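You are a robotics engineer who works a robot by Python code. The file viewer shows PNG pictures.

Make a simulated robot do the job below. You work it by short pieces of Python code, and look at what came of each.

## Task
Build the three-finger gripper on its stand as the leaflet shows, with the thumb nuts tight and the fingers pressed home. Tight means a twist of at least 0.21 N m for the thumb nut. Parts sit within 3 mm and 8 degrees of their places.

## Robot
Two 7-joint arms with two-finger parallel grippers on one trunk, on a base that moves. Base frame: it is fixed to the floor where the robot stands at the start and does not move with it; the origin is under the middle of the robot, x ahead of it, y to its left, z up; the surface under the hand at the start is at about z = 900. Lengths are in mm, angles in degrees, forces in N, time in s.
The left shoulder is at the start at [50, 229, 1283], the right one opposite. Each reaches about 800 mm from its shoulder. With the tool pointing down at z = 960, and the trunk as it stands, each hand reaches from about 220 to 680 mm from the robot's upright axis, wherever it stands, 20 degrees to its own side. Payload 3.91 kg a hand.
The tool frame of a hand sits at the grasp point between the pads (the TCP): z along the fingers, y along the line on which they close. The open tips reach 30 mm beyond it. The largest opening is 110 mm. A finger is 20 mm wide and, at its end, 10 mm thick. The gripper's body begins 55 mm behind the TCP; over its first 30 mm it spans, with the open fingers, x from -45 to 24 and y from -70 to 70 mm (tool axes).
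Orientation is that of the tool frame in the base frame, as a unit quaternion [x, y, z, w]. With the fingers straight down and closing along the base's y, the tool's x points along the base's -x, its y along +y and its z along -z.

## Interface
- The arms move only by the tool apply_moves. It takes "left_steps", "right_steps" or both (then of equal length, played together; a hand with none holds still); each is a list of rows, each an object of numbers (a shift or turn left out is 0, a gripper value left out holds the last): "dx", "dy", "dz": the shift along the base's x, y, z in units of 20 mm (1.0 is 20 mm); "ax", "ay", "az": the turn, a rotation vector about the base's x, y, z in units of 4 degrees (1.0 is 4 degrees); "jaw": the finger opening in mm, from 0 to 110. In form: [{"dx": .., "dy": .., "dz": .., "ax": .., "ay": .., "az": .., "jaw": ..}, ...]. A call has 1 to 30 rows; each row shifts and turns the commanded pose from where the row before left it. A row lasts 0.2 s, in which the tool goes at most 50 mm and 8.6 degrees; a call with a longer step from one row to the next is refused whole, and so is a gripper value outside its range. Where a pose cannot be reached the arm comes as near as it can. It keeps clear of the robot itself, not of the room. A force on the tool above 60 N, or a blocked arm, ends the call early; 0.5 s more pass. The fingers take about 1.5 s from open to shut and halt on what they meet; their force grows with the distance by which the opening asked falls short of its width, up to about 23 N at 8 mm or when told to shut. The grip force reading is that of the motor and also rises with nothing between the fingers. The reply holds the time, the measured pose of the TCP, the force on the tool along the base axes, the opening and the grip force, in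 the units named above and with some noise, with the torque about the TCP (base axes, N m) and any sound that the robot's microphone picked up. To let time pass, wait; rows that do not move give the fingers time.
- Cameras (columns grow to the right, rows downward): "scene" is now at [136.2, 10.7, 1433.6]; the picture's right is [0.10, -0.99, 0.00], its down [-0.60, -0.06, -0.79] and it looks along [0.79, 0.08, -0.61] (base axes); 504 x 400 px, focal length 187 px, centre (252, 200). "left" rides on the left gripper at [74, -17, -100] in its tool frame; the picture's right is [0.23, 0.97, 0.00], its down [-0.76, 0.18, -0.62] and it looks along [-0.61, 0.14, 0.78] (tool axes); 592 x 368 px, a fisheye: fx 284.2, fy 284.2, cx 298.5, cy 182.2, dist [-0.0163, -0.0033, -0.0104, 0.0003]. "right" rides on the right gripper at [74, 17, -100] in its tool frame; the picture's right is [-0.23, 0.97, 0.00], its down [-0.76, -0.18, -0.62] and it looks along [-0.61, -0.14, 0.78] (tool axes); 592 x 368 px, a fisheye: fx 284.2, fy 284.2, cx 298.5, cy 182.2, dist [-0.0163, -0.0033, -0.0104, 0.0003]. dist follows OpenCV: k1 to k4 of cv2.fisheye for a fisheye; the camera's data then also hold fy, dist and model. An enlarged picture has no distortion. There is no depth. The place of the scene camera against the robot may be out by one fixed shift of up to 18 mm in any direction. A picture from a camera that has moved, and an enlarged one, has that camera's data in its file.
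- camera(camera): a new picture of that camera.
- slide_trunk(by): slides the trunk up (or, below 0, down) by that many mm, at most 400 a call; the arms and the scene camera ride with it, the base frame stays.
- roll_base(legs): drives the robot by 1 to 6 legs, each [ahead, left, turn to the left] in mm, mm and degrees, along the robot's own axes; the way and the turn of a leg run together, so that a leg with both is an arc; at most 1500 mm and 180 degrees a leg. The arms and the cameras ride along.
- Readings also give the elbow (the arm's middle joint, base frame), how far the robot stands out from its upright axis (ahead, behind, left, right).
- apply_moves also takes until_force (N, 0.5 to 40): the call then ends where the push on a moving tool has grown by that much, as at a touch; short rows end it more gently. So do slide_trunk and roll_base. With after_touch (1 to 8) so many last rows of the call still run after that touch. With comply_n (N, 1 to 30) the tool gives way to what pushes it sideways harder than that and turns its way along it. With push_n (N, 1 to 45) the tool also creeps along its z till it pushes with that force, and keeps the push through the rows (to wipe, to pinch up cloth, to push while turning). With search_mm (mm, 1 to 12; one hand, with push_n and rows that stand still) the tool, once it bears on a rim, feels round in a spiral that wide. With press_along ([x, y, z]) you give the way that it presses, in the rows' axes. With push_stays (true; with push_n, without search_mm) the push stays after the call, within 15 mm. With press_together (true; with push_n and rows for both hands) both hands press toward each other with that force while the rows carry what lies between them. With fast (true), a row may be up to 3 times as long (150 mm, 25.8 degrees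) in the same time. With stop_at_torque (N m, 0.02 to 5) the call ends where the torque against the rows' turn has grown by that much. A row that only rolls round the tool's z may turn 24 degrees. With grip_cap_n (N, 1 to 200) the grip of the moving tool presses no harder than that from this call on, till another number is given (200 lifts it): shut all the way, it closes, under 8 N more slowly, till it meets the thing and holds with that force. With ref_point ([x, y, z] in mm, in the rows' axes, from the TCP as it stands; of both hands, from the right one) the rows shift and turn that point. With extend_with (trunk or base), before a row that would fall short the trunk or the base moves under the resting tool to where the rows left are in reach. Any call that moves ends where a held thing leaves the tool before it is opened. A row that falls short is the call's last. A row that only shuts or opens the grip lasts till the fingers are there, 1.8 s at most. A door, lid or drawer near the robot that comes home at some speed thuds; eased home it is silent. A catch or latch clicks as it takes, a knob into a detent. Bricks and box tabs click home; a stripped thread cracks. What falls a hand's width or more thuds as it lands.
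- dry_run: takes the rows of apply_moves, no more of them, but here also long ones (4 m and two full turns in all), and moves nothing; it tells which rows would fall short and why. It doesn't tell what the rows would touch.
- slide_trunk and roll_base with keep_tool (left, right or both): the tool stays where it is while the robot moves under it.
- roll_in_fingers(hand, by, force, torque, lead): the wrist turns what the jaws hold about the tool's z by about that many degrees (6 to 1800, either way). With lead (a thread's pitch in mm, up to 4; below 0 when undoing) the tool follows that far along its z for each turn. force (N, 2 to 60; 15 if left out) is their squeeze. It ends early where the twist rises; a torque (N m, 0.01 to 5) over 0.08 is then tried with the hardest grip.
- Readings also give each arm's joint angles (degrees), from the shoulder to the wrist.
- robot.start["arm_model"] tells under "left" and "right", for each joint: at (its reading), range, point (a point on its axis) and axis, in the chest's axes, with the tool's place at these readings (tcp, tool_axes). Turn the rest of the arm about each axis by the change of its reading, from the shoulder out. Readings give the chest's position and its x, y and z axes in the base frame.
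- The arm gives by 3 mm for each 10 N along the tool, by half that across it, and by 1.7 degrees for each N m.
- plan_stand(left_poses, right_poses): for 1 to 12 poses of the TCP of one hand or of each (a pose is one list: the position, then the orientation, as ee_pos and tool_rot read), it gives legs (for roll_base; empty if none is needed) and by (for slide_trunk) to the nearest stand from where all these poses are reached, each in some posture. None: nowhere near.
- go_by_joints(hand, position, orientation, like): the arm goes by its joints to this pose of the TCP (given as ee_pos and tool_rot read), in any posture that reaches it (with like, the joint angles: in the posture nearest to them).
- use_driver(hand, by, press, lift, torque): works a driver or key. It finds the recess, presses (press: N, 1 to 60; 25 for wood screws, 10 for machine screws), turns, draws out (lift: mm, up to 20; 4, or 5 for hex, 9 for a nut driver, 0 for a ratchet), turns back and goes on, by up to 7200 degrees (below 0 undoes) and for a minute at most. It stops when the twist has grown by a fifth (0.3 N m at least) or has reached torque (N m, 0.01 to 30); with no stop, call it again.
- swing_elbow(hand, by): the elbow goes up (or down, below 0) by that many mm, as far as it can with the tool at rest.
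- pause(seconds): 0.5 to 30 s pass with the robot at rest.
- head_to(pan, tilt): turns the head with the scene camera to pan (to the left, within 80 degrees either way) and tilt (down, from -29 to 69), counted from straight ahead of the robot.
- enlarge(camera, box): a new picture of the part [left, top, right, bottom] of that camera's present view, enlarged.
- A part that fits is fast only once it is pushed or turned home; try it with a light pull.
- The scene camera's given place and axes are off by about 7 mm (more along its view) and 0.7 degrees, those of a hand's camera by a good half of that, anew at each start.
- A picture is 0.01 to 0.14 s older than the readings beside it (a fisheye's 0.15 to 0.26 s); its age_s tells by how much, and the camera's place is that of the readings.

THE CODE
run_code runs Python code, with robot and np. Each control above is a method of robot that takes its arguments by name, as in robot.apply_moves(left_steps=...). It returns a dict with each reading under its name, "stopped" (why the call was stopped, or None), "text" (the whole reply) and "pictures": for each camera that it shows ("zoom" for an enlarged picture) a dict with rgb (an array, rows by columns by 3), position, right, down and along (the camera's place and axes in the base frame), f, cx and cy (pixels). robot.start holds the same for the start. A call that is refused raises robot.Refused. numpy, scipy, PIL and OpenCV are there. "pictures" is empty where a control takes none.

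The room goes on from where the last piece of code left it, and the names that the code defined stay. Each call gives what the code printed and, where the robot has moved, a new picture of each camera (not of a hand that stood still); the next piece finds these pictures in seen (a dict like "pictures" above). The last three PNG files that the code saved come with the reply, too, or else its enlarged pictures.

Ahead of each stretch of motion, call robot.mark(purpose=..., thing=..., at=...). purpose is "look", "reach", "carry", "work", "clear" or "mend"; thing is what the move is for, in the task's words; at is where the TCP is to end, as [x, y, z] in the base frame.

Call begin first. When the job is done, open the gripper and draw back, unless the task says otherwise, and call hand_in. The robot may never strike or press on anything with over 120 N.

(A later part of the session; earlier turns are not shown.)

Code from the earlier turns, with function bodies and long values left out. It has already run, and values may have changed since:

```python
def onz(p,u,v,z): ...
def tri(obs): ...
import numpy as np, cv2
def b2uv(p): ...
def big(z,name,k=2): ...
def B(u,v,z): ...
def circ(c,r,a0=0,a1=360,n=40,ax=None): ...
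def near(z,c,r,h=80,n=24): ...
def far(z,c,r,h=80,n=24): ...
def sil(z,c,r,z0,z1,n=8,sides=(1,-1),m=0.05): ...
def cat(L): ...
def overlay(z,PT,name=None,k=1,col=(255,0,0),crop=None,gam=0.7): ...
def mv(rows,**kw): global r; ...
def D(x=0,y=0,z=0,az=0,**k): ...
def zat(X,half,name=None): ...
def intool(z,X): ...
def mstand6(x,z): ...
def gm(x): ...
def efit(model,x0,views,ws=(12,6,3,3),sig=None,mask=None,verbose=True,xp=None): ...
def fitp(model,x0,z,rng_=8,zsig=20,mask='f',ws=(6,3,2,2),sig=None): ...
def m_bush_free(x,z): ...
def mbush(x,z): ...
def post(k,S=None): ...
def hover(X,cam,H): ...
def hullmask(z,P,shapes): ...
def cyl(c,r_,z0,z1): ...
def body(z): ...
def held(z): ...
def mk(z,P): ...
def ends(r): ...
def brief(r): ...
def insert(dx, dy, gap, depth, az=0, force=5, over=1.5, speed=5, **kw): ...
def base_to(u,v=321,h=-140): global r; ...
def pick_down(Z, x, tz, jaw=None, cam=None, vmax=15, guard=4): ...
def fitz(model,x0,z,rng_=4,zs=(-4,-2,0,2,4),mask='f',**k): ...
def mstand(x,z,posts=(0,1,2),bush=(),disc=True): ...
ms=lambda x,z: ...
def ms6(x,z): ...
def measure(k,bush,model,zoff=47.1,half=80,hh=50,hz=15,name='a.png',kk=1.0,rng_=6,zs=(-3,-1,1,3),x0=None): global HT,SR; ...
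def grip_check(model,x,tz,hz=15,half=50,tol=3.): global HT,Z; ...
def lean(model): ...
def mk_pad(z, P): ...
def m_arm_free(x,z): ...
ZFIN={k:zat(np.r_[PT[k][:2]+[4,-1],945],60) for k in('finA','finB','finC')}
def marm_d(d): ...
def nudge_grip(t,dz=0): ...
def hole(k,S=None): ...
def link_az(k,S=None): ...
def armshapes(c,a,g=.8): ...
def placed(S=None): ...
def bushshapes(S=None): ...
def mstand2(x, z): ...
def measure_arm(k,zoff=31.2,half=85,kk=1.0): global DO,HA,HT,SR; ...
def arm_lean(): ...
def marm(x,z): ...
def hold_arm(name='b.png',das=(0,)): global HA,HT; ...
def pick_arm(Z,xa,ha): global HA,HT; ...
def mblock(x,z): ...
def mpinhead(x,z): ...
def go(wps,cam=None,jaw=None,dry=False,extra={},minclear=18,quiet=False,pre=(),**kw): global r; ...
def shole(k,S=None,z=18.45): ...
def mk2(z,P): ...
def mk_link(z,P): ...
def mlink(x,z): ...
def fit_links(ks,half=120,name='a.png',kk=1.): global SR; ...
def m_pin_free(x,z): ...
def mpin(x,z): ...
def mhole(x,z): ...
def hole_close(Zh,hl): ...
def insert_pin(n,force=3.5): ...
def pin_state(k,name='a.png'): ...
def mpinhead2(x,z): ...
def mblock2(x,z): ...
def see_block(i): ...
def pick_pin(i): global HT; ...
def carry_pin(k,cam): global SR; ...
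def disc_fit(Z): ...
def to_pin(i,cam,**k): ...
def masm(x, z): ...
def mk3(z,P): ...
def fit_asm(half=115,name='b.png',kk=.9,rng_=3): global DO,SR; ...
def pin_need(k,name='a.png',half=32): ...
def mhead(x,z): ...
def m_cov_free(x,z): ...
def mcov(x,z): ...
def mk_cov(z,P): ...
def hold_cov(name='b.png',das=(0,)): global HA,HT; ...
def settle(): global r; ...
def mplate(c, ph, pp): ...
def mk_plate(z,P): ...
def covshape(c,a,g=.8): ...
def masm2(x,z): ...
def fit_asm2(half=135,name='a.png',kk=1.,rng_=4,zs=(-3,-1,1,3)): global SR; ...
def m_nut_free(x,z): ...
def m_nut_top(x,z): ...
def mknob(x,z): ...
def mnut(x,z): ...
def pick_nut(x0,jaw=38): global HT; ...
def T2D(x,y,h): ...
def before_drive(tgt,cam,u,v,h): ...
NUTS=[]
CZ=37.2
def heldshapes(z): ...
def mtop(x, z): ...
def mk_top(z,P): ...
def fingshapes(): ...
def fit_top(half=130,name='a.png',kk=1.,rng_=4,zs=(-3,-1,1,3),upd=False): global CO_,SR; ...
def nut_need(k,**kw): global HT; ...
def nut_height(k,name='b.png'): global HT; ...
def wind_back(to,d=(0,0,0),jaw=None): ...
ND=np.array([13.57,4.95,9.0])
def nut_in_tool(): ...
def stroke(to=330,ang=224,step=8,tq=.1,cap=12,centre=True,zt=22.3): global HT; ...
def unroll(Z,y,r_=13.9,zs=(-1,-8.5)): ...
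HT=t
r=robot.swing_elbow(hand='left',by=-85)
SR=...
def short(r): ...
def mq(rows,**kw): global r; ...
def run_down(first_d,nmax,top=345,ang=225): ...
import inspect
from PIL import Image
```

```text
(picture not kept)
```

```python
NUTS.append(1)
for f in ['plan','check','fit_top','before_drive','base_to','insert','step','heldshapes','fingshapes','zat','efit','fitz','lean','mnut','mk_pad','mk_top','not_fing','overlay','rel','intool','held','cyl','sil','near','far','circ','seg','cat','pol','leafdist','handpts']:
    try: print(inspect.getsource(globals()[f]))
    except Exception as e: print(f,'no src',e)
```

```text
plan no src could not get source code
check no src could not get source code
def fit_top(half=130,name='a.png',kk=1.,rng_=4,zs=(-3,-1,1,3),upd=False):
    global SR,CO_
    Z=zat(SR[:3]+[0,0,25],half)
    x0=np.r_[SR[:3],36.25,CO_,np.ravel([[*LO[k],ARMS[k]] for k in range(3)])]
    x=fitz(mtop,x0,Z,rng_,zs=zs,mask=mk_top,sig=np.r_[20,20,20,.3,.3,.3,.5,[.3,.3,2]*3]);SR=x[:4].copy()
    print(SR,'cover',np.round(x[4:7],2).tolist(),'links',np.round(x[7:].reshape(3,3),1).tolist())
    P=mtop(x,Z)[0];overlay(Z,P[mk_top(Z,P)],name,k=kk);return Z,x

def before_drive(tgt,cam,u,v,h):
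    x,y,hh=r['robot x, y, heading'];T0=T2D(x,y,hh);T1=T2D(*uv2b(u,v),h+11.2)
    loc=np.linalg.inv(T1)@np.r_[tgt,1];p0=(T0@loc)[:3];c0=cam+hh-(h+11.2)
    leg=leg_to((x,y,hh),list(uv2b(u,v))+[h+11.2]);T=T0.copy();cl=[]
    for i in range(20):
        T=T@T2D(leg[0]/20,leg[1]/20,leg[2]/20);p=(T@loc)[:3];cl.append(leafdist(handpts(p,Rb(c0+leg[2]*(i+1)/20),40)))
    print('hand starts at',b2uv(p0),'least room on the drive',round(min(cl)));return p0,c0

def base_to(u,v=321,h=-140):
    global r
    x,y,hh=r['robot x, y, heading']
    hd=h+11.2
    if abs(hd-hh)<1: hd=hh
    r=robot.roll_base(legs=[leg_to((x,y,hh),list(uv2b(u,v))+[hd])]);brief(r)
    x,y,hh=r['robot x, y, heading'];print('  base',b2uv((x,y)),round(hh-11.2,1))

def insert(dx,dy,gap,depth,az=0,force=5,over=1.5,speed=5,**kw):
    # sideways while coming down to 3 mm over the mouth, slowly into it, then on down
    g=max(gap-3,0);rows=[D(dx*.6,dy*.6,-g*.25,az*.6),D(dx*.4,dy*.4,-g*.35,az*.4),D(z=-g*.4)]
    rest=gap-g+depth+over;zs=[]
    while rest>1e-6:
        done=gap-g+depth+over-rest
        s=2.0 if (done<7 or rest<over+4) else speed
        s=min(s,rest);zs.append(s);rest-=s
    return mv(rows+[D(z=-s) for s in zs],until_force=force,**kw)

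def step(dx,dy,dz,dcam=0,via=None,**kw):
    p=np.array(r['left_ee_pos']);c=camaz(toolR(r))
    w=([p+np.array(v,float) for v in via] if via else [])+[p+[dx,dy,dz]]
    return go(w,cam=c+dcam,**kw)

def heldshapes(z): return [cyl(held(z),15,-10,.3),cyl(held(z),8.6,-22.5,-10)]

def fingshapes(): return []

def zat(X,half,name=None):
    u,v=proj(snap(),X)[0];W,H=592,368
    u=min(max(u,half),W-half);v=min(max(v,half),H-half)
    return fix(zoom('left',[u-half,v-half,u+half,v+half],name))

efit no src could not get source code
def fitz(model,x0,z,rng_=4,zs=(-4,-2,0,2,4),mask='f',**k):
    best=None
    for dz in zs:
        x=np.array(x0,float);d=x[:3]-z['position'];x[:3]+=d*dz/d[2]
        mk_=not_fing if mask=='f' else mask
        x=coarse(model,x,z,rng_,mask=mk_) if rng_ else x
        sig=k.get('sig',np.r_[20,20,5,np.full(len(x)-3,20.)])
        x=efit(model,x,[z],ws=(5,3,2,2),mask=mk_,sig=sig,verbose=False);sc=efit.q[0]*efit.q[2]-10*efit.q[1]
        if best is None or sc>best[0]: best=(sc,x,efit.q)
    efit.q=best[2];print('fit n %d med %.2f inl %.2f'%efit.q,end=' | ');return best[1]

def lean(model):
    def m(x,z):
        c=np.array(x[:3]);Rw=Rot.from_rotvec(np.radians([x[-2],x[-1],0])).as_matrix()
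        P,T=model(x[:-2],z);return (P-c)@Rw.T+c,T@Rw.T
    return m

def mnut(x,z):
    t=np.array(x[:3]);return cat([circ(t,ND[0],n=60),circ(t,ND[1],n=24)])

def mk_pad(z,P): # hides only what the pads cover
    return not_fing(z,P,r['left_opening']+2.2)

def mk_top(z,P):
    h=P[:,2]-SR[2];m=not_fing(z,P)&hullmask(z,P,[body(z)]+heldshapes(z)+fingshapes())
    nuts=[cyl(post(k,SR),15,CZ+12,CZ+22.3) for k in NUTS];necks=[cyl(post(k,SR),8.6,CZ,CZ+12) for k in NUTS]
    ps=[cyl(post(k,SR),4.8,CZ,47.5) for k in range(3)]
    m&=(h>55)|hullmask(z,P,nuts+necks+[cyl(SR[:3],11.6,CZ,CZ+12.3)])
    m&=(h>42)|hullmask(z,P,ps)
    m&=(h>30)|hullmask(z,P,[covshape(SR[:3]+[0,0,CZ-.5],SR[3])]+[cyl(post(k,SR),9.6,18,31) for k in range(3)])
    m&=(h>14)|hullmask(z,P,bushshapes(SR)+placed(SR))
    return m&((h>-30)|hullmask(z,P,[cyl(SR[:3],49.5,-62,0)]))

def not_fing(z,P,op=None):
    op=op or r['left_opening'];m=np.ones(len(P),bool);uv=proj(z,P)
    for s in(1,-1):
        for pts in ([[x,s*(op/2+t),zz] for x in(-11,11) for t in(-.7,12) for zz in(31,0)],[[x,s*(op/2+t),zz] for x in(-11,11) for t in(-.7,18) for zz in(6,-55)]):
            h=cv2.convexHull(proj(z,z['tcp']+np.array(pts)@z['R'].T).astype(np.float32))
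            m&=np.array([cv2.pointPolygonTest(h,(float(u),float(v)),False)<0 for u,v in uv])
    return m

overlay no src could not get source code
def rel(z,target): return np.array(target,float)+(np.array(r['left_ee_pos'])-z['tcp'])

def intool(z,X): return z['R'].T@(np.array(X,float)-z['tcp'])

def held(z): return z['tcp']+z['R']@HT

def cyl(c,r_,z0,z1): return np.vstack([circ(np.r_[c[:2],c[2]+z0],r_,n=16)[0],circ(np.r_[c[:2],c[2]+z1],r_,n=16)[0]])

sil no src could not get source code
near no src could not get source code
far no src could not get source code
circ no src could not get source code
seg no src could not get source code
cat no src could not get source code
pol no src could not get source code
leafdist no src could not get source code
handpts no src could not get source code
at 507 s; pictures: none, as the robot has not moved
```

```python
print(ND,HT,SR,CZ)
p=np.array(r['left_ee_pos']);print(p,b2uv(p),b2uv((1271.2,282.2)))
nA=np.array([1271.2,282.2,926.])
W=[p+[0,0,42],B(430,-305,1100),B(700,-310,1098),np.r_[nA[:2],1040],np.r_[nA[:2],988]]
rows=go(W,cam=344,jaw=38,pre=[D(jaw=38)],dry=True);print(None if rows is None else len(rows))
```

```text
[13.6  5.   9. ] [ 0.3 -0.1 20.1] [700.4  -0.7 970.9  36.2] 37.2
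[ 667.5   15.1 1055.6] [ 249.9 -290. ] [ 894.  -145.2]
22 rows; arm clear 61 hand clear 35 short 0.0 q end [  97.  128. -111.   95.  -95.   75.   77.]
23
at 507 s; pictures: scene
```

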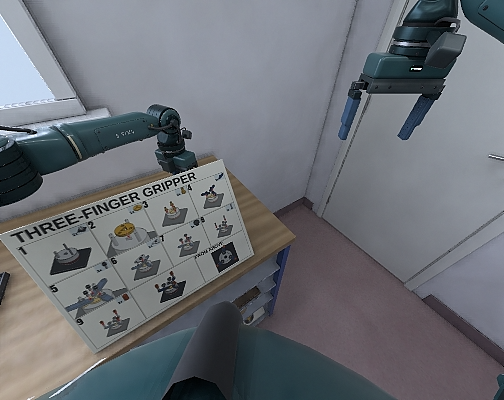

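```python
robot.mark(purpose='reach',thing='thumb nut',at=[1271,282,948])
go(W,cam=344,jaw=38,pre=[D(jaw=38)]);settle();print(short(r),r['left_joint angles'])
Z=zat(nA,45);x=fitz(mnut,nA,Z,7,zs=(-2,2));print(x,intool(Z,x));overlay(Z,mnut(x,Z),'a.png')
```

```text
22 rows; arm clear 61 hand clear 35 short 0.0 q end [  97.  128. -111.   95.  -95.   75.   77.]
t512.9 tcp [1270.5  280.1  986.1] cam 344.0 tilt [-0.1 -0.2] F [0.2, -0.8, 0.5] T [0.0, -0.03, -0.05] open 37.2 grip 0.2 q [96, 127, -111, 94, -95, 74, 77] elb 1261 ch 1286
cam 344 z 986.2 F [1.2, -0.5, -0.4] Tz -0.03 open 37.2 elb 1261  [96.2, 127.3, -111.1, 94.5, -94.9, 74.1, 76.9]
fit n 81 med 0.23 inl 0.86 | [1270.1  281.5  928.1] [-0.  -1.2 58.3]
at 513 s; pictures: scene, left, a.png
```

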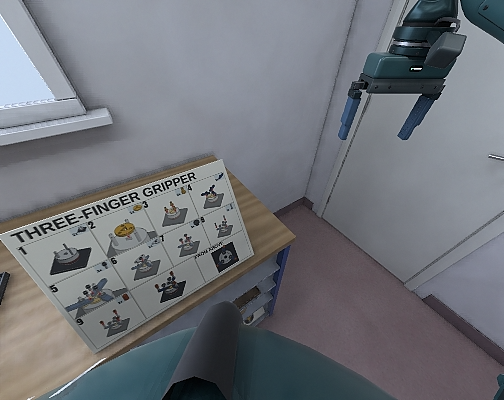

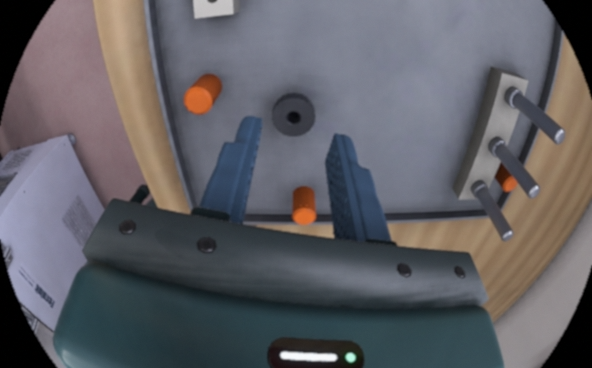

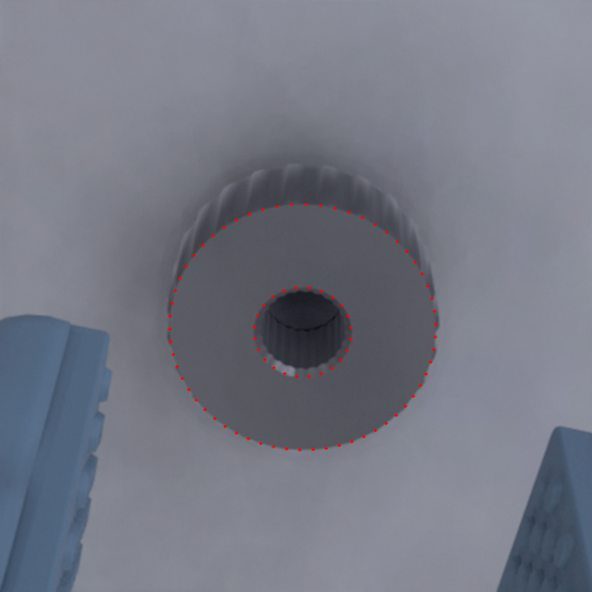

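```python
ZF3=zat([1281,114,950],85,'a.png')
ZA3=zat([1189.6,265.2,920],32,'b.png')
ZB3=zat([1279.5,344.2,920],32,'c.png')
```

```text
at 513 s; pictures: a.png, b.png, c.png
```

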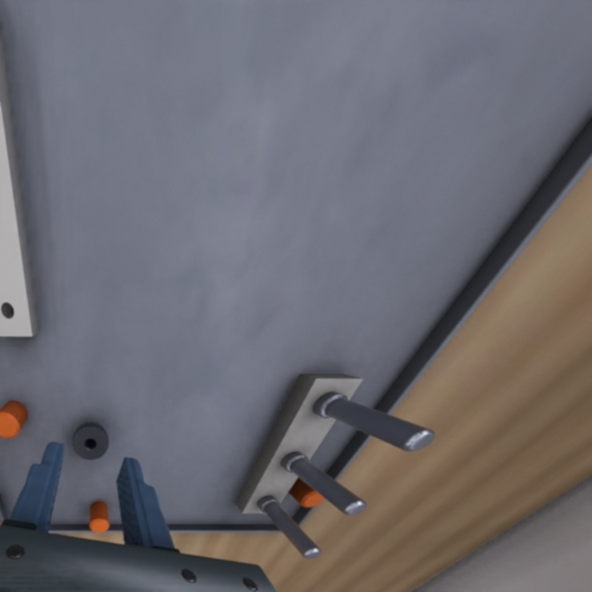

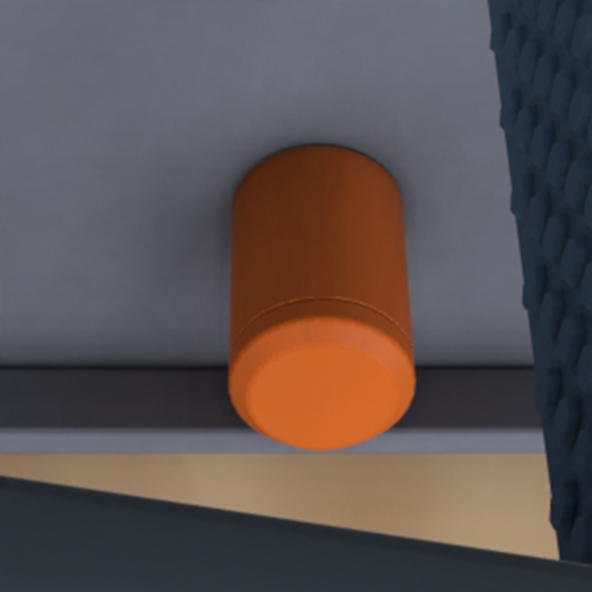

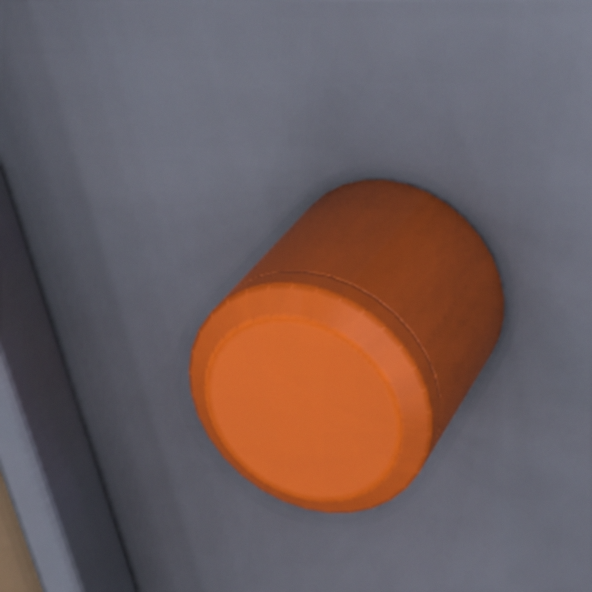

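```python
ZF3={}
for n,q in dict(finA=(1235,109),finB=(1281,114),finC=(1326,119)).items():
    ZF3[n]=zat([*q,955],42,n+'.png' if n=='finC' else None)
robot.mark(purpose='reach',thing='thumb nut',at=[1270,281,950])
ok=pick_nut(x);print(ok,short(r))
```

```text
fit n 81 med 0.21 inl 0.88 | [1270.1  281.5  928.2] [-0.  -1.2 58.3]
t515.5 tcp [1271.6  281.7  952. ] cam 343.9 tilt [-0.1 -0.2] F [0.7, -0.7, -0.2] T [0.02, 0.01, -0.01] open 37.2 grip 0.0 q [99, 126, -118, 92, -96, 69, 77] elb 1250 ch 1286
fit n 78 med 0.20 inl 0.86 | [-1.1 -1.4 23.7]
t516.6 tcp [1269.6  282.8  950. ] cam 344.0 tilt [-0.1 -0.2] F [0.0, 0.3, -0.5] T [0.04, -0.04, -0.01] open 27.0 grip 23.2 q [99, 126, -118, 92, -96, 69, 77] elb 1252 ch 1286
fit n 70 med 0.44 inl 0.87 | held [ 0.3 -0.1 22.1]
True cam 344 z 950.0 F [-0.8, 0.2, -0.9] Tz -0.02 open 26.9 elb 1250
at 517 s; pictures: scene, left, finC.png, a.png, b.png
```

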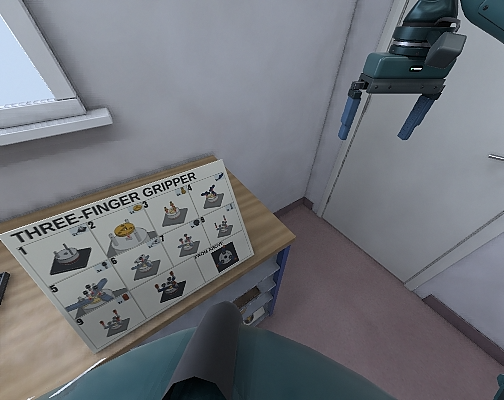

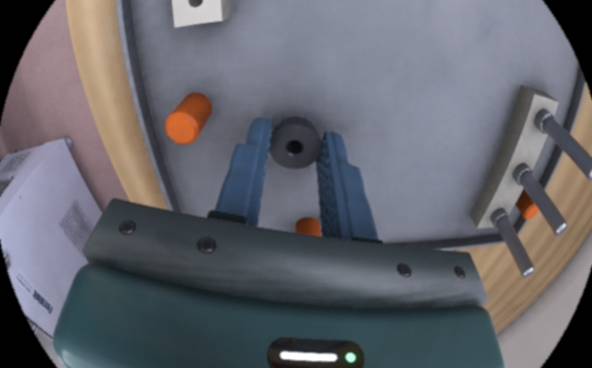

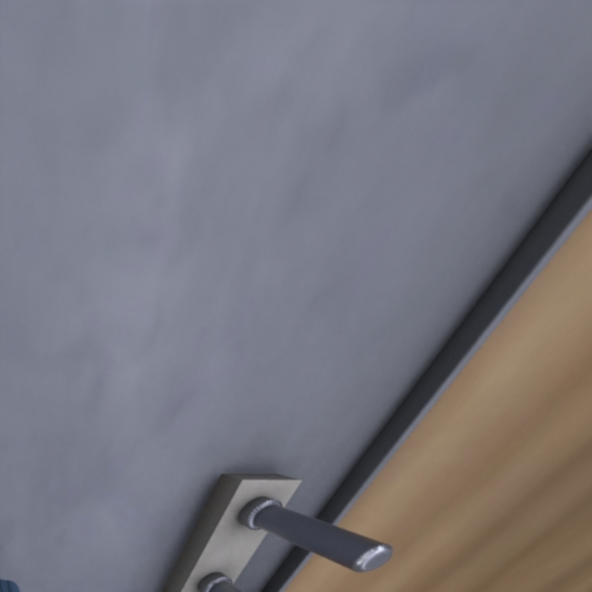

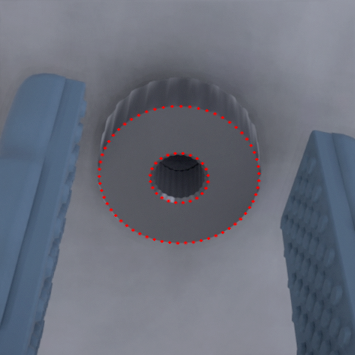

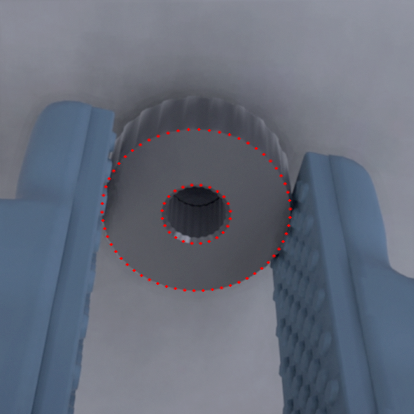

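```python
p=np.array(r['left_ee_pos'])
H=hover(post(0,SR)+[0,0,47.1+22+9],350,HT);print(H,b2uv(H))
W=[p+[0,0,90],B(700,-310,1098),H+[0,0,30],H]
rows=go(W,cam=350,dry=True,turn=(0.1,.9))
Image.fromarray(np.zeros((8,8,3),np.uint8)).save('z.png')
```

```text
[ 729.2   20.4 1071.1] [ 311.5 -296.7]
21 rows; arm clear 66 hand clear 46 short 0.0 q end [ 91.  38. -96.  71. -88.  85. 147.]
at 517 s; pictures: scene, z.png
```

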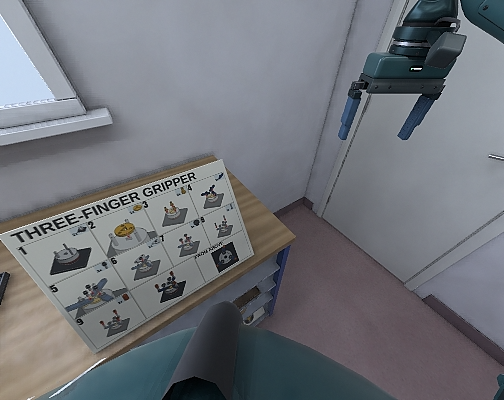

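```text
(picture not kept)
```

```python
robot.mark(purpose='carry',thing='thumb nut',at=[729,20,1057])
go(W,cam=350,turn=(0.1,.9));settle();print(short(r),r['left_joint angles'])
n=nut_need(0)
```

```text
21 rows; arm clear 66 hand clear 46 short 0.0 q end [ 91.  38. -96.  71. -88.  85. 147.]
t521.8 tcp [ 727.9   22.4 1071.4] cam 350.4 tilt [ 0.  -0.6] F [-0.3, 0.3, -0.5] T [-0.01, 0.01, -0.01] open 26.9 grip 23.1 q [91, 38, -96, 72, -88, 85, 148] elb 1286 ch 1285
cam 350 z 1070.9 F [0.1, -0.6, -1.7] Tz -0.01 open 26.9 elb 1286  [90.7, 38.3, -95.6, 72.0, -88.2, 85.0, 148.4]
fit n 226 med 0.49 inl 0.75 | [699.9  -0.5 970.9  36.1] cover [0.83, -0.02, -0.66] links [[0.6, -0.0, 16.8], [-0.7, 0.0, 138.0], [-0.5, 0.2, 254.5]]
fit n 55/84 med 0.46 inl 0.82 | held [ 0.5 -0.1 21.6] lean [-1.8 -0.9] need [0.7, -0.3, -10.31] tool axis need [ 1.5 -0.8]
at 522 s; pictures: scene, left, a.png
```

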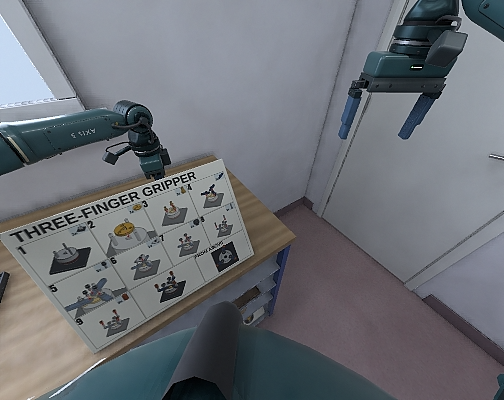

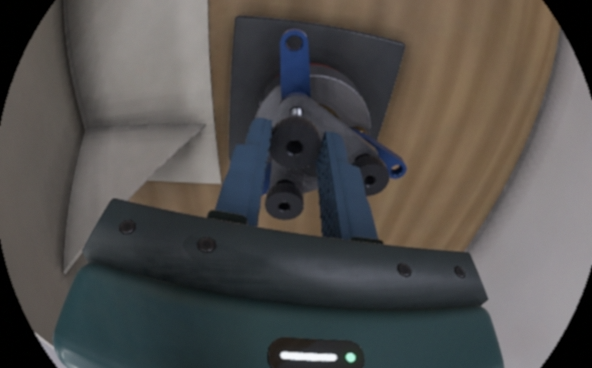

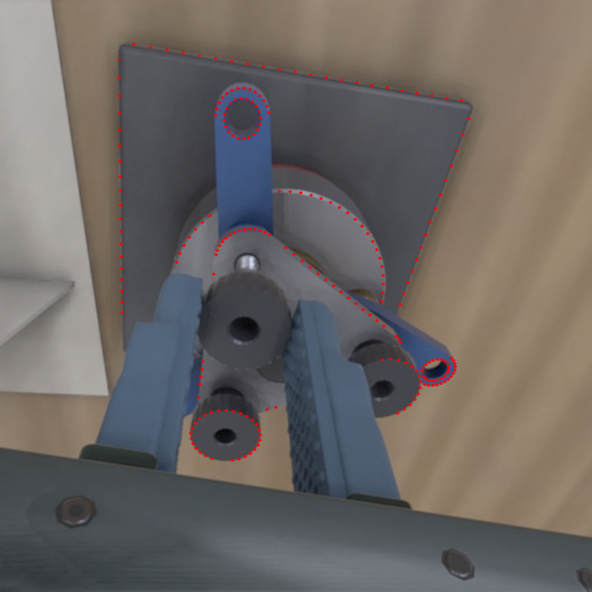

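```python
z0=r['left_ee_pos'][2]
mv([D(.7,-.3,-2.5),D(.4,-.2,-3),D(z=-2.5)]+[D(z=-1.5)]*6,until_force=5,comply_n=2);settle();print(short(r),z0-r['left_ee_pos'][2])
n=nut_need(0)
```

```text
t524.7 tcp [ 729.    21.1 1058.4] cam 350.4 tilt [-0.1 -0.5] F [0.3, -0.7, 0.4] T [0.03, -0.02, 0.01] open 26.7 grip 22.8 q [89, 38, -96, 72, -89, 84, 148] elb 1278 ch 1285
  >> ['stopped in row 9 (left hand): the force on the tool changed by as much as was asked']
cam 350 z 1058.4 F [1.0, -0.4, -0.7] Tz -0.05 open 26.7 elb 1278  12.5
fit n 218 med 0.59 inl 0.70 | [700.   -2.1 970.2  36.2] cover [0.88, 0.42, -0.27] links [[0.5, -0.0, 17.0], [-0.7, 0.0, 138.0], [-0.5, 0.2, 254.4]]
fit n 55/84 med 0.33 inl 0.85 | held [ 0.5 -0.1 21.8] lean [-0.7 -1.1] need [-0.58, -0.11, 3.36] tool axis need [ 0.4 -0.2]
at 525 s; pictures: scene, left, a.png
```

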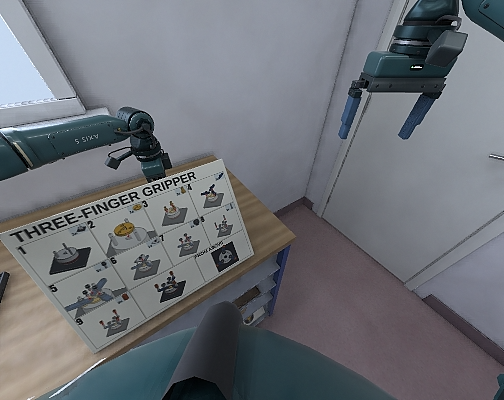

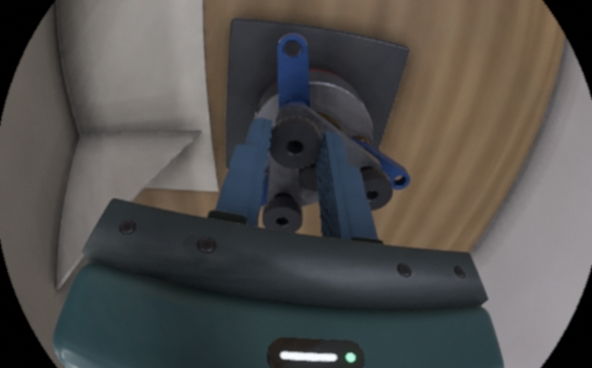

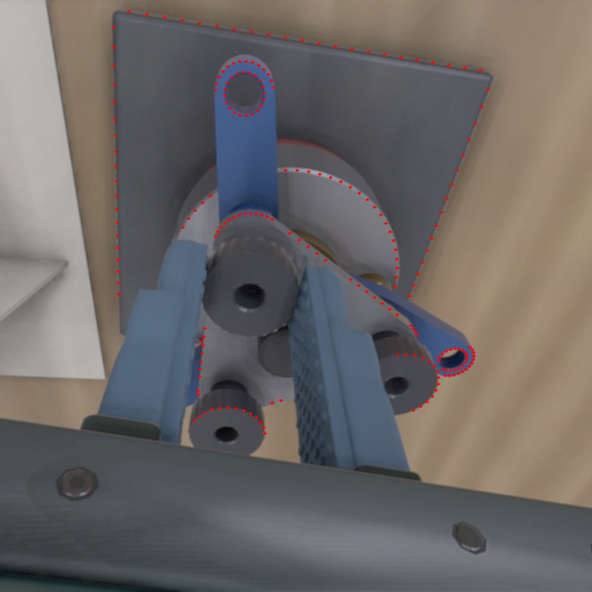

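```python
robot.mark(purpose='work',thing='thumb nut',at=[729,20,1052])
mv([D()]*2+[D(az=-10)]+[D(az=-20)]*10+[D(az=-10)],push_n=4,stop_at_torque=.15);settle();print(short(r))
nut_height(0)
```

```text
t528.5 tcp [ 729.2   22.5 1057.7] cam 130.5 tilt [0.2 0.3] F [-0.2, 1.0, 3.0] T [0.06, -0.02, 0.06] open 26.7 grip 23.0 q [87, 38, -92, 70, -91, 86, -72] elb 1271 ch 1285
cam 131 z 1057.7 F [1.4, 2.1, 3.4] Tz 0.02 open 26.7 elb 1271 
fit n 212 med 0.42 inl 0.84 | [699.3  -1.3 970.6  36.4] cover [-0.2, 0.92, -0.23] links [[0.3, -0.1, 16.6], [-0.5, -0.1, 136.9], [-0.4, 0.2, 255.1]]
fit n 26 med 0.67 inl 0.81 | nut top over its seated place [-1.37, 0.86, -1.13] in tool [ 2.  -0.4 28.2]
at 529 s; pictures: scene, left, a.png, b.png
```

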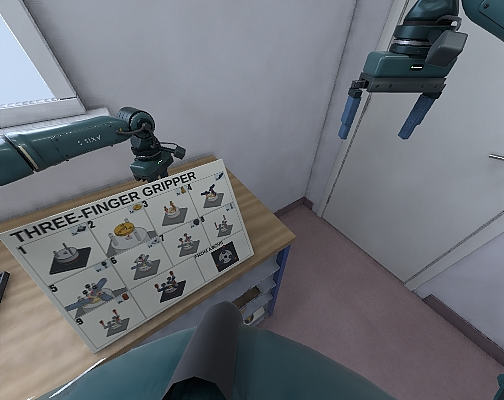

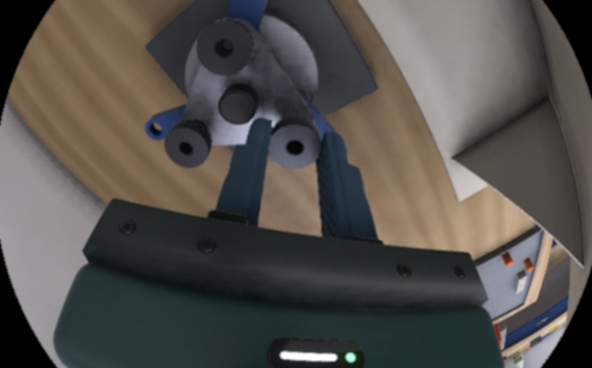

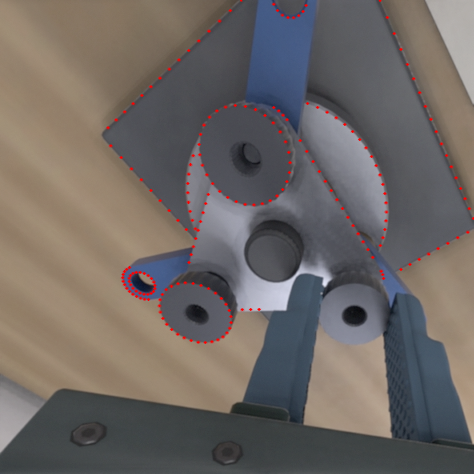

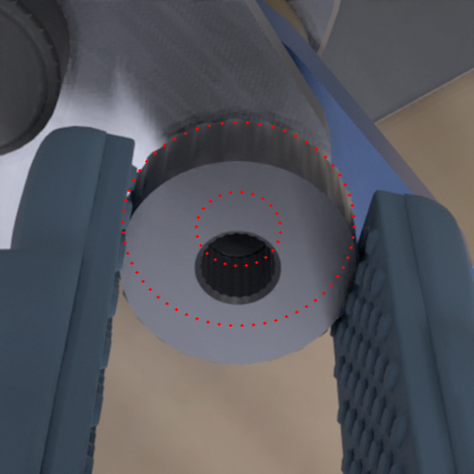

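```python
HT=np.array([.4,-.1,21.7])
t,Zh,y=nut_in_tool();print(t,y-(post(0,SR)+[0,0,CZ+22]));HT=t
overlay(Zh,mnut(y,Zh),'b.png',k=.8)
```

```text
fit n 70 med 0.15 inl 0.94 | [ 0.  -0.1 22.7] [ 0.4 -0.   4.3]
at 529 s; pictures: b.png
```

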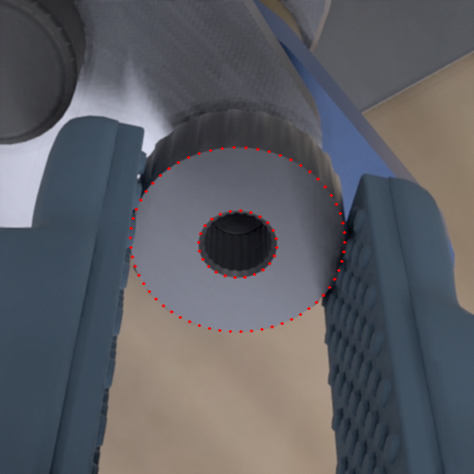

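```python
ok=run_down((0,0,0),3);print(ok);settle()
Z,x=fit_top(half=125,kk=.8)
t,Zh,y=nut_in_tool();print(t,y-(post(0,SR)+[0,0,CZ+22]));HT=t
overlay(Zh,mnut(y,Zh),'b.png',k=.8)
```

```text
0 cam 120 z 1053.6 F [-0.3, 2.9, -7.5] Tz 0.04 open 26.7 elb 1270 
1 cam 120 z 1055.7 F [-0.3, 0.1, 0.1] Tz 0.1 open 27.5 elb 1269 
2 cam 120 z 1052.4 F [-0.3, 0.9, -3.7] Tz -0.02 open 26.6 elb 1264 
False
fit n 212 med 0.48 inl 0.81 | [699.9  -1.9 970.8  36.2] cover [-0.5, 1.09, -0.32] links [[0.5, -0.0, 16.8], [-1.0, 0.3, 137.5], [-0.5, 0.1, 255.1]]
fit n 71 med 0.16 inl 0.96 | [ 0.4 -0.  20.8] [-0.   0.1  2.3]
at 549 s; pictures: scene, left, a.png, b.png
```

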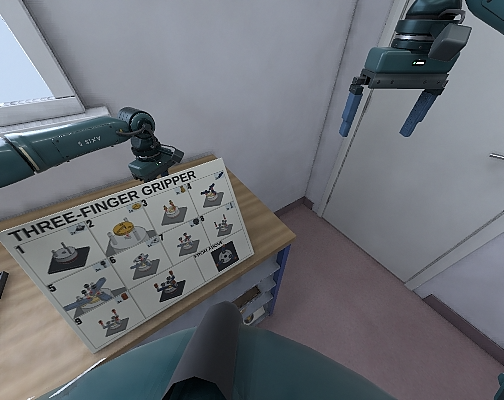

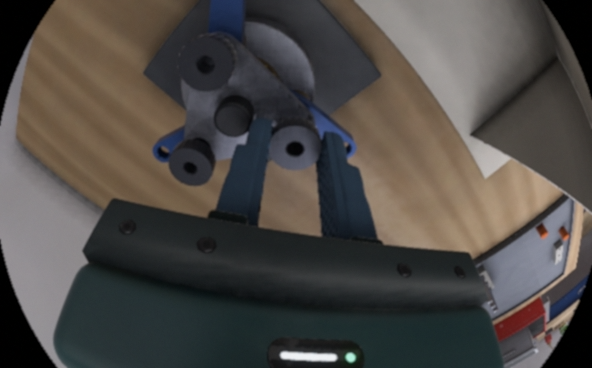

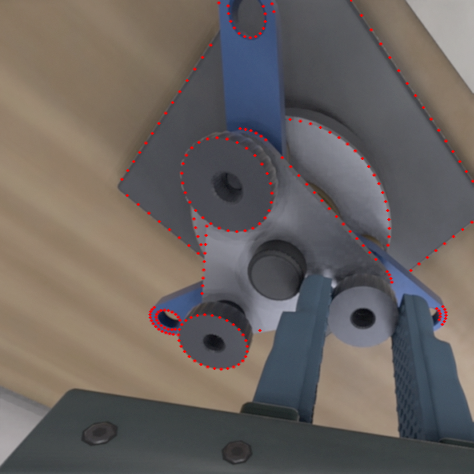

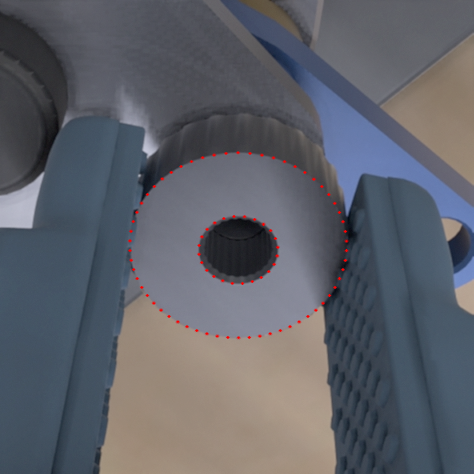

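```python
ok=run_down((0,0,.9),4);print(ok,short(r),r['left_torque'])
Image.fromarray(np.zeros((8,8,3),np.uint8)).save('z.png')
```

```text
0 cam 120 z 1056.7 F [0.8, 3.4, -0.2] Tz 0.03 open 27.1 elb 1263 
1 cam 120 z 1054.4 F [-2.3, 1.5, -0.5] Tz 0.04 open 26.5 elb 1266 
2 cam 207 z 1053.5 F [1.1, -0.7, -0.2] Tz -0.08 open 26.5 elb 1256 STOP stopped in row 8 (left hand): the torque grew by the amount 
True cam 207 z 1053.5 F [1.1, -0.7, -0.2] Tz -0.08 open 26.5 elb 1256 STOP stopped in row 8 (left hand): the torque grew by the amount  [-0.01, 0.01, -0.08]
at 569 s; pictures: scene, left, z.png
```

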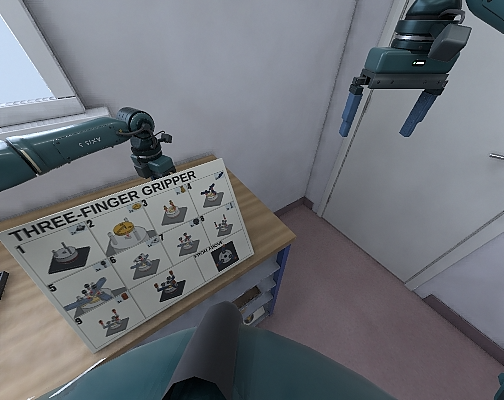

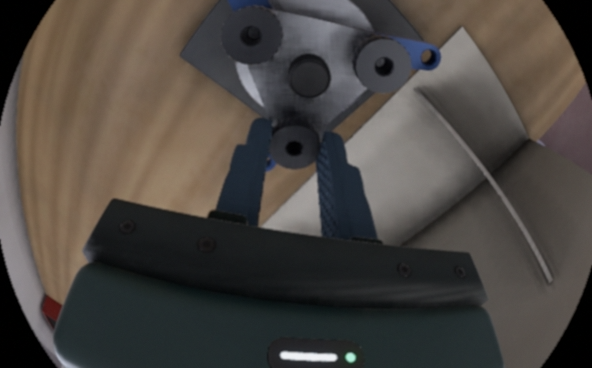

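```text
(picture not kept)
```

```python
mq([D(az=-2)]*30,stop_at_torque=.33);print(short(r),r['left_torque'])
Image.fromarray(np.zeros((8,8,3),np.uint8)).save('z.png')
```

```text
cam 148 z 1053.3 F [1.1, 0.2, -0.4] Tz 0.14 open 27.1 elb 1256  [0.01, -0.01, 0.14]
at 576 s; pictures: scene, left, z.png
```

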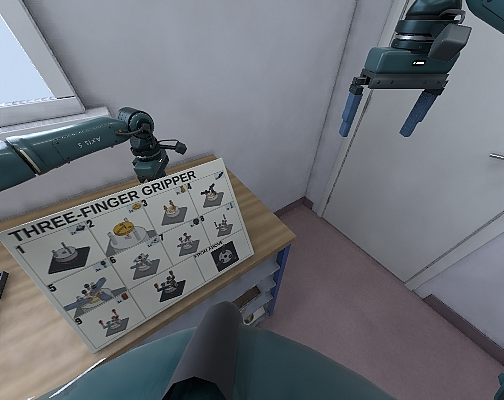

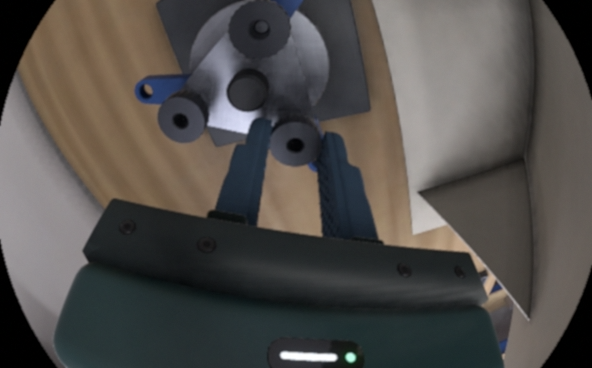

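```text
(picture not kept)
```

```python
mq(wind_back(250,(0,0,0),jaw=36)+[D(jaw=0)]);print(short(r),r['left_torque'])
mq([D(az=-2)]*25,stop_at_torque=.25);print(short(r),r['left_torque'])
Image.fromarray(np.zeros((8,8,3),np.uint8)).save('z.png')
```

```text
cam 250 z 1053.5 F [3.5, 0.9, 0.1] Tz 0.04 open 26.3 elb 1257  [-0.03, -0.03, 0.04]
cam 242 z 1053.3 F [0.9, -0.6, -0.2] Tz 0.0 open 26.5 elb 1258 STOP stopped in row 6 (left hand): the torque grew by the amount  [-0.01, 0.0, 0.0]
at 581 s; pictures: scene, left, z.png
```

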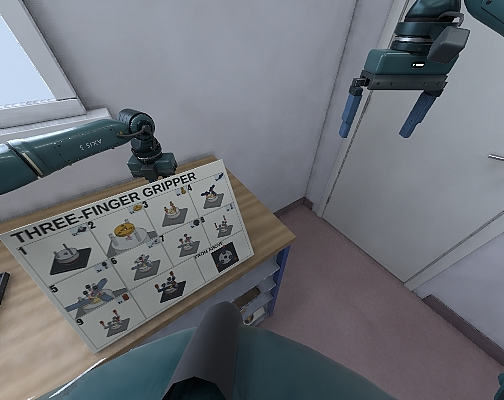

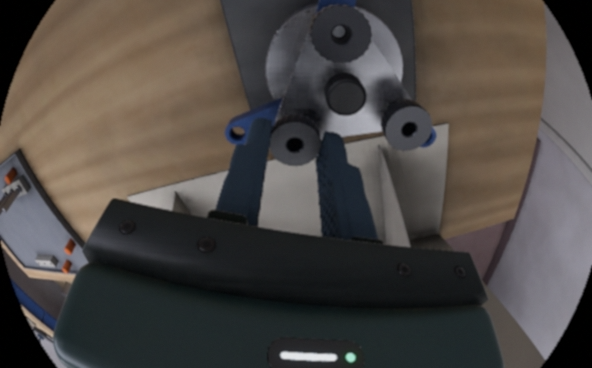

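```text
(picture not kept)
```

```python
NUTS.append(0)
print(ZFIN.keys())
for n,k in zip('abc',['finA','finB','finC']):
    z=ZFIN[k];print(k,z['position'],z['f'],z['rgb'].shape)
    Image.fromarray(z['rgb']).save(n+'.png')
```

```text
dict_keys(['finA', 'finB', 'finC'])
finA [1284.4   95.2 1095.4] 939.6 (592, 592, 3)
finB [1284.4   95.2 1095.4] 1075.7 (592, 592, 3)
finC [1284.4   95.2 1095.4] 914.8 (592, 592, 3)
at 581 s; pictures: a.png, b.png, c.png
```

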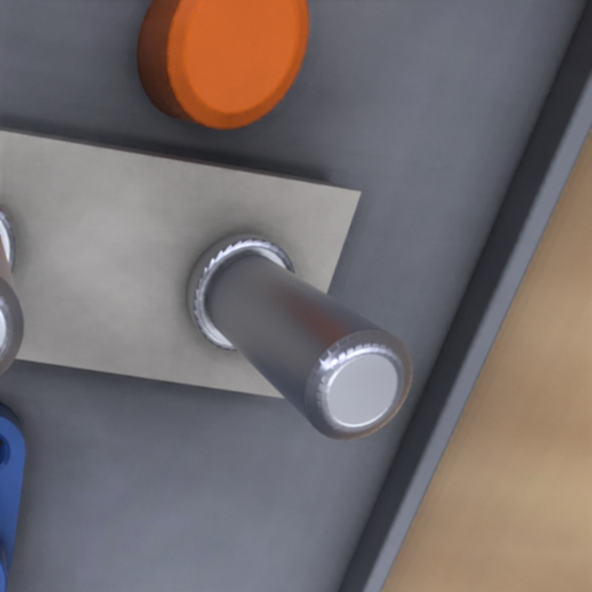

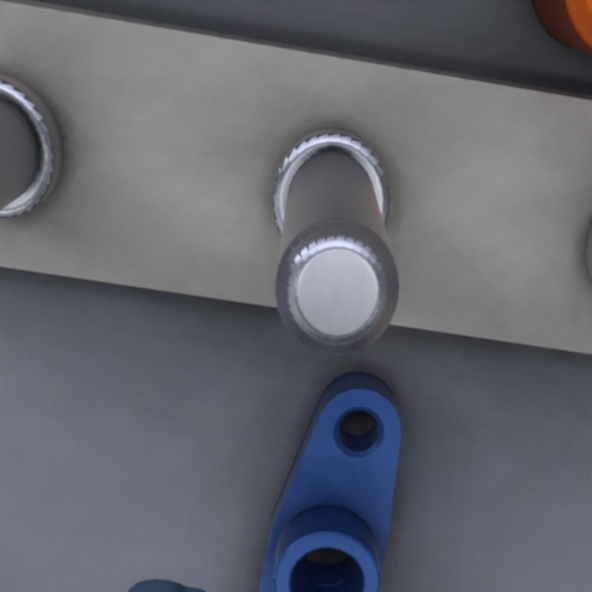

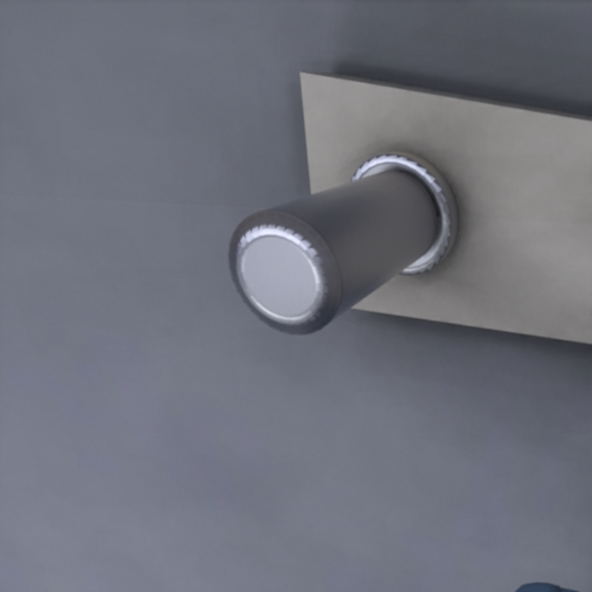

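```python
T=tri([(ZFIN['finC'],281,276),(ZF3['finC'],374,557)]);print(T)
Image.fromarray(ZF3['finB']['rgb']).save('a.png');Image.fromarray(ZF3['finA']['rgb']).save('b.png')
big(ZF3['finC'],'c.png',2)
print(ZF3['finC']['position'],ZF3['finC']['f'])
```

```text
(array([1321.1,  122.4,  982.7]), [0.3, 0.3])
[1348.2  290.1 1090. ] 294.0
at 581 s; pictures: a.png, b.png, c.png
```

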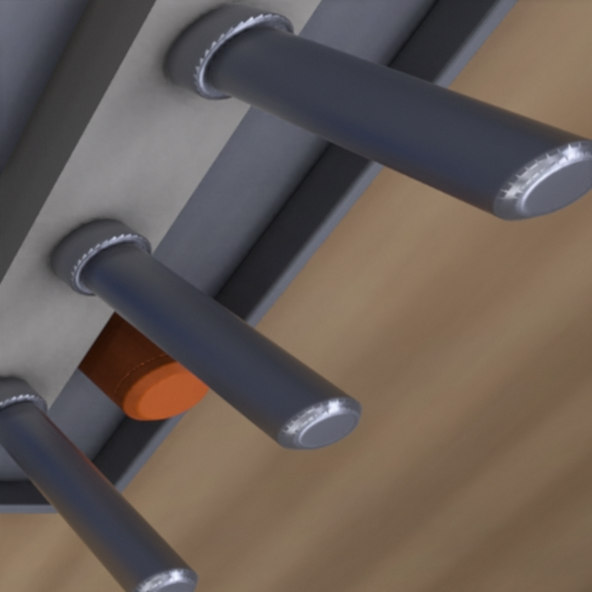

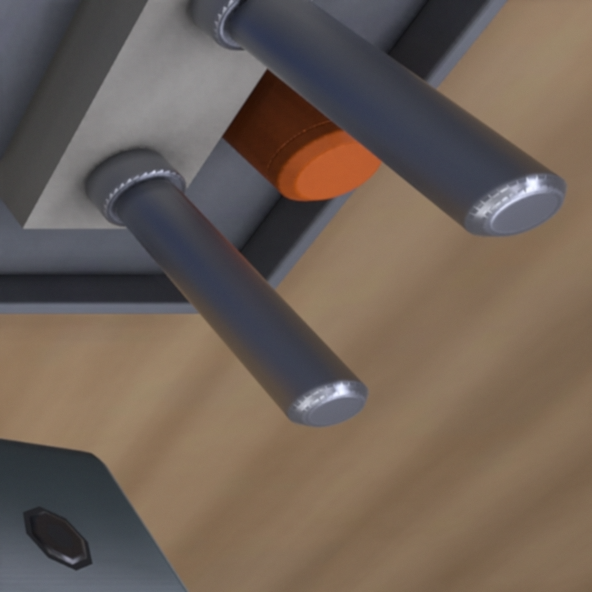

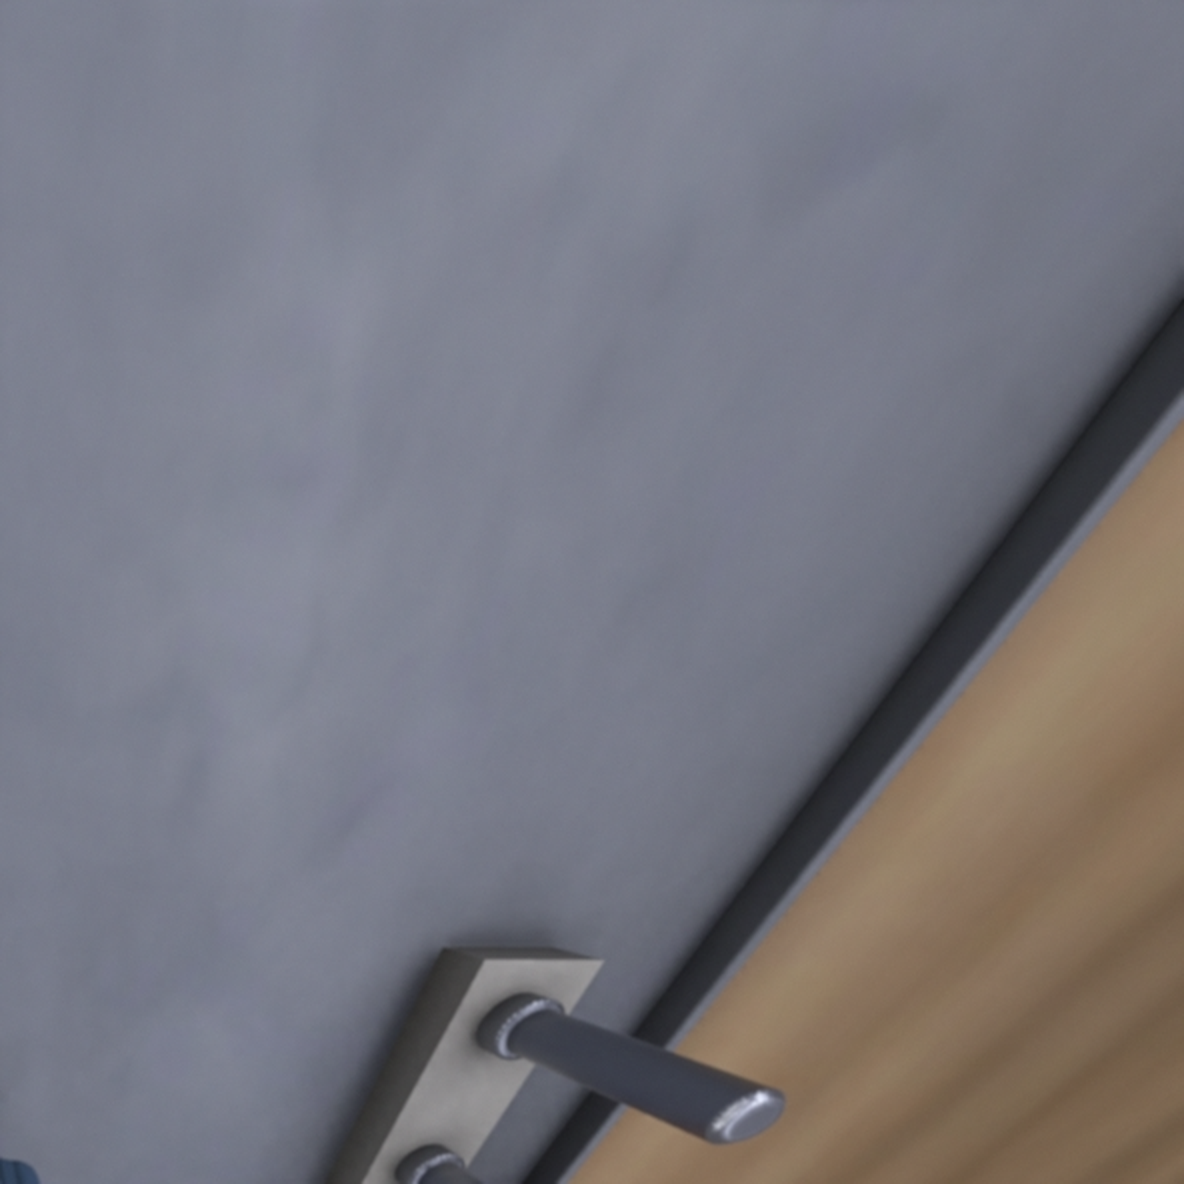

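```python
def mfinP(x,z):
    c=np.array(x[:3]);Rs,Rc,hc,L,rt,ch=x[3:9]
    return cat([sil(z,c,Rs,hc+4,L-ch-1,n=14),near(z,c,Rc,h=75,n=20),sil(z,c,Rc,0.5,hc-1,n=3),circ(c+[0,0,L],rt,n=24),far(z,c+[0,0,L-ch],Rs,h=70,n=14),near(z,c+[0,0,hc],Rs,h=70,n=14)])
for k,px in [('finA',(335,411)),('finB',(328,431))]:
    pxF={'finA':(362,389),'finB':(338,292)}[k]
    T=tri([(ZFIN[k],*pxF),(ZF3[k],*px)]);print(k,T)
    top=onz(ZF3[k],*px,T[0][2])
    x0=np.r_[top[:2],top[2]-59,6.5,9,6,59,4.3,2.2]
    x=efit(mfinP,x0,[ZF3[k]],ws=(10,6,3,2),sig=[5,5,3,1,1,2,3,1,1]);print(np.round(x,2).tolist())
    overlay(ZF3[k],mfinP(x,ZF3[k]),{'finA':'a.png','finB':'b.png'}[k],k=1.5)
```

```text
finA (array([1232.1,  110.2,  984.2]), [0.3, 0.3])
fit n 72/106 med 0.38 inl 0.79 | [1232.95, 112.02, 924.18, 5.56, 8.06, 6.93, 60.85, 4.61, 0.59]
finB (array([1276.2,  116.1,  984.3]), [0.1, 0.1])
fit n 72/106 med 0.44 inl 0.88 | [1277.03, 118.23, 924.47, 5.66, 8.03, 7.02, 61.2, 3.95, 1.2]
at 581 s; pictures: a.png, b.png
```

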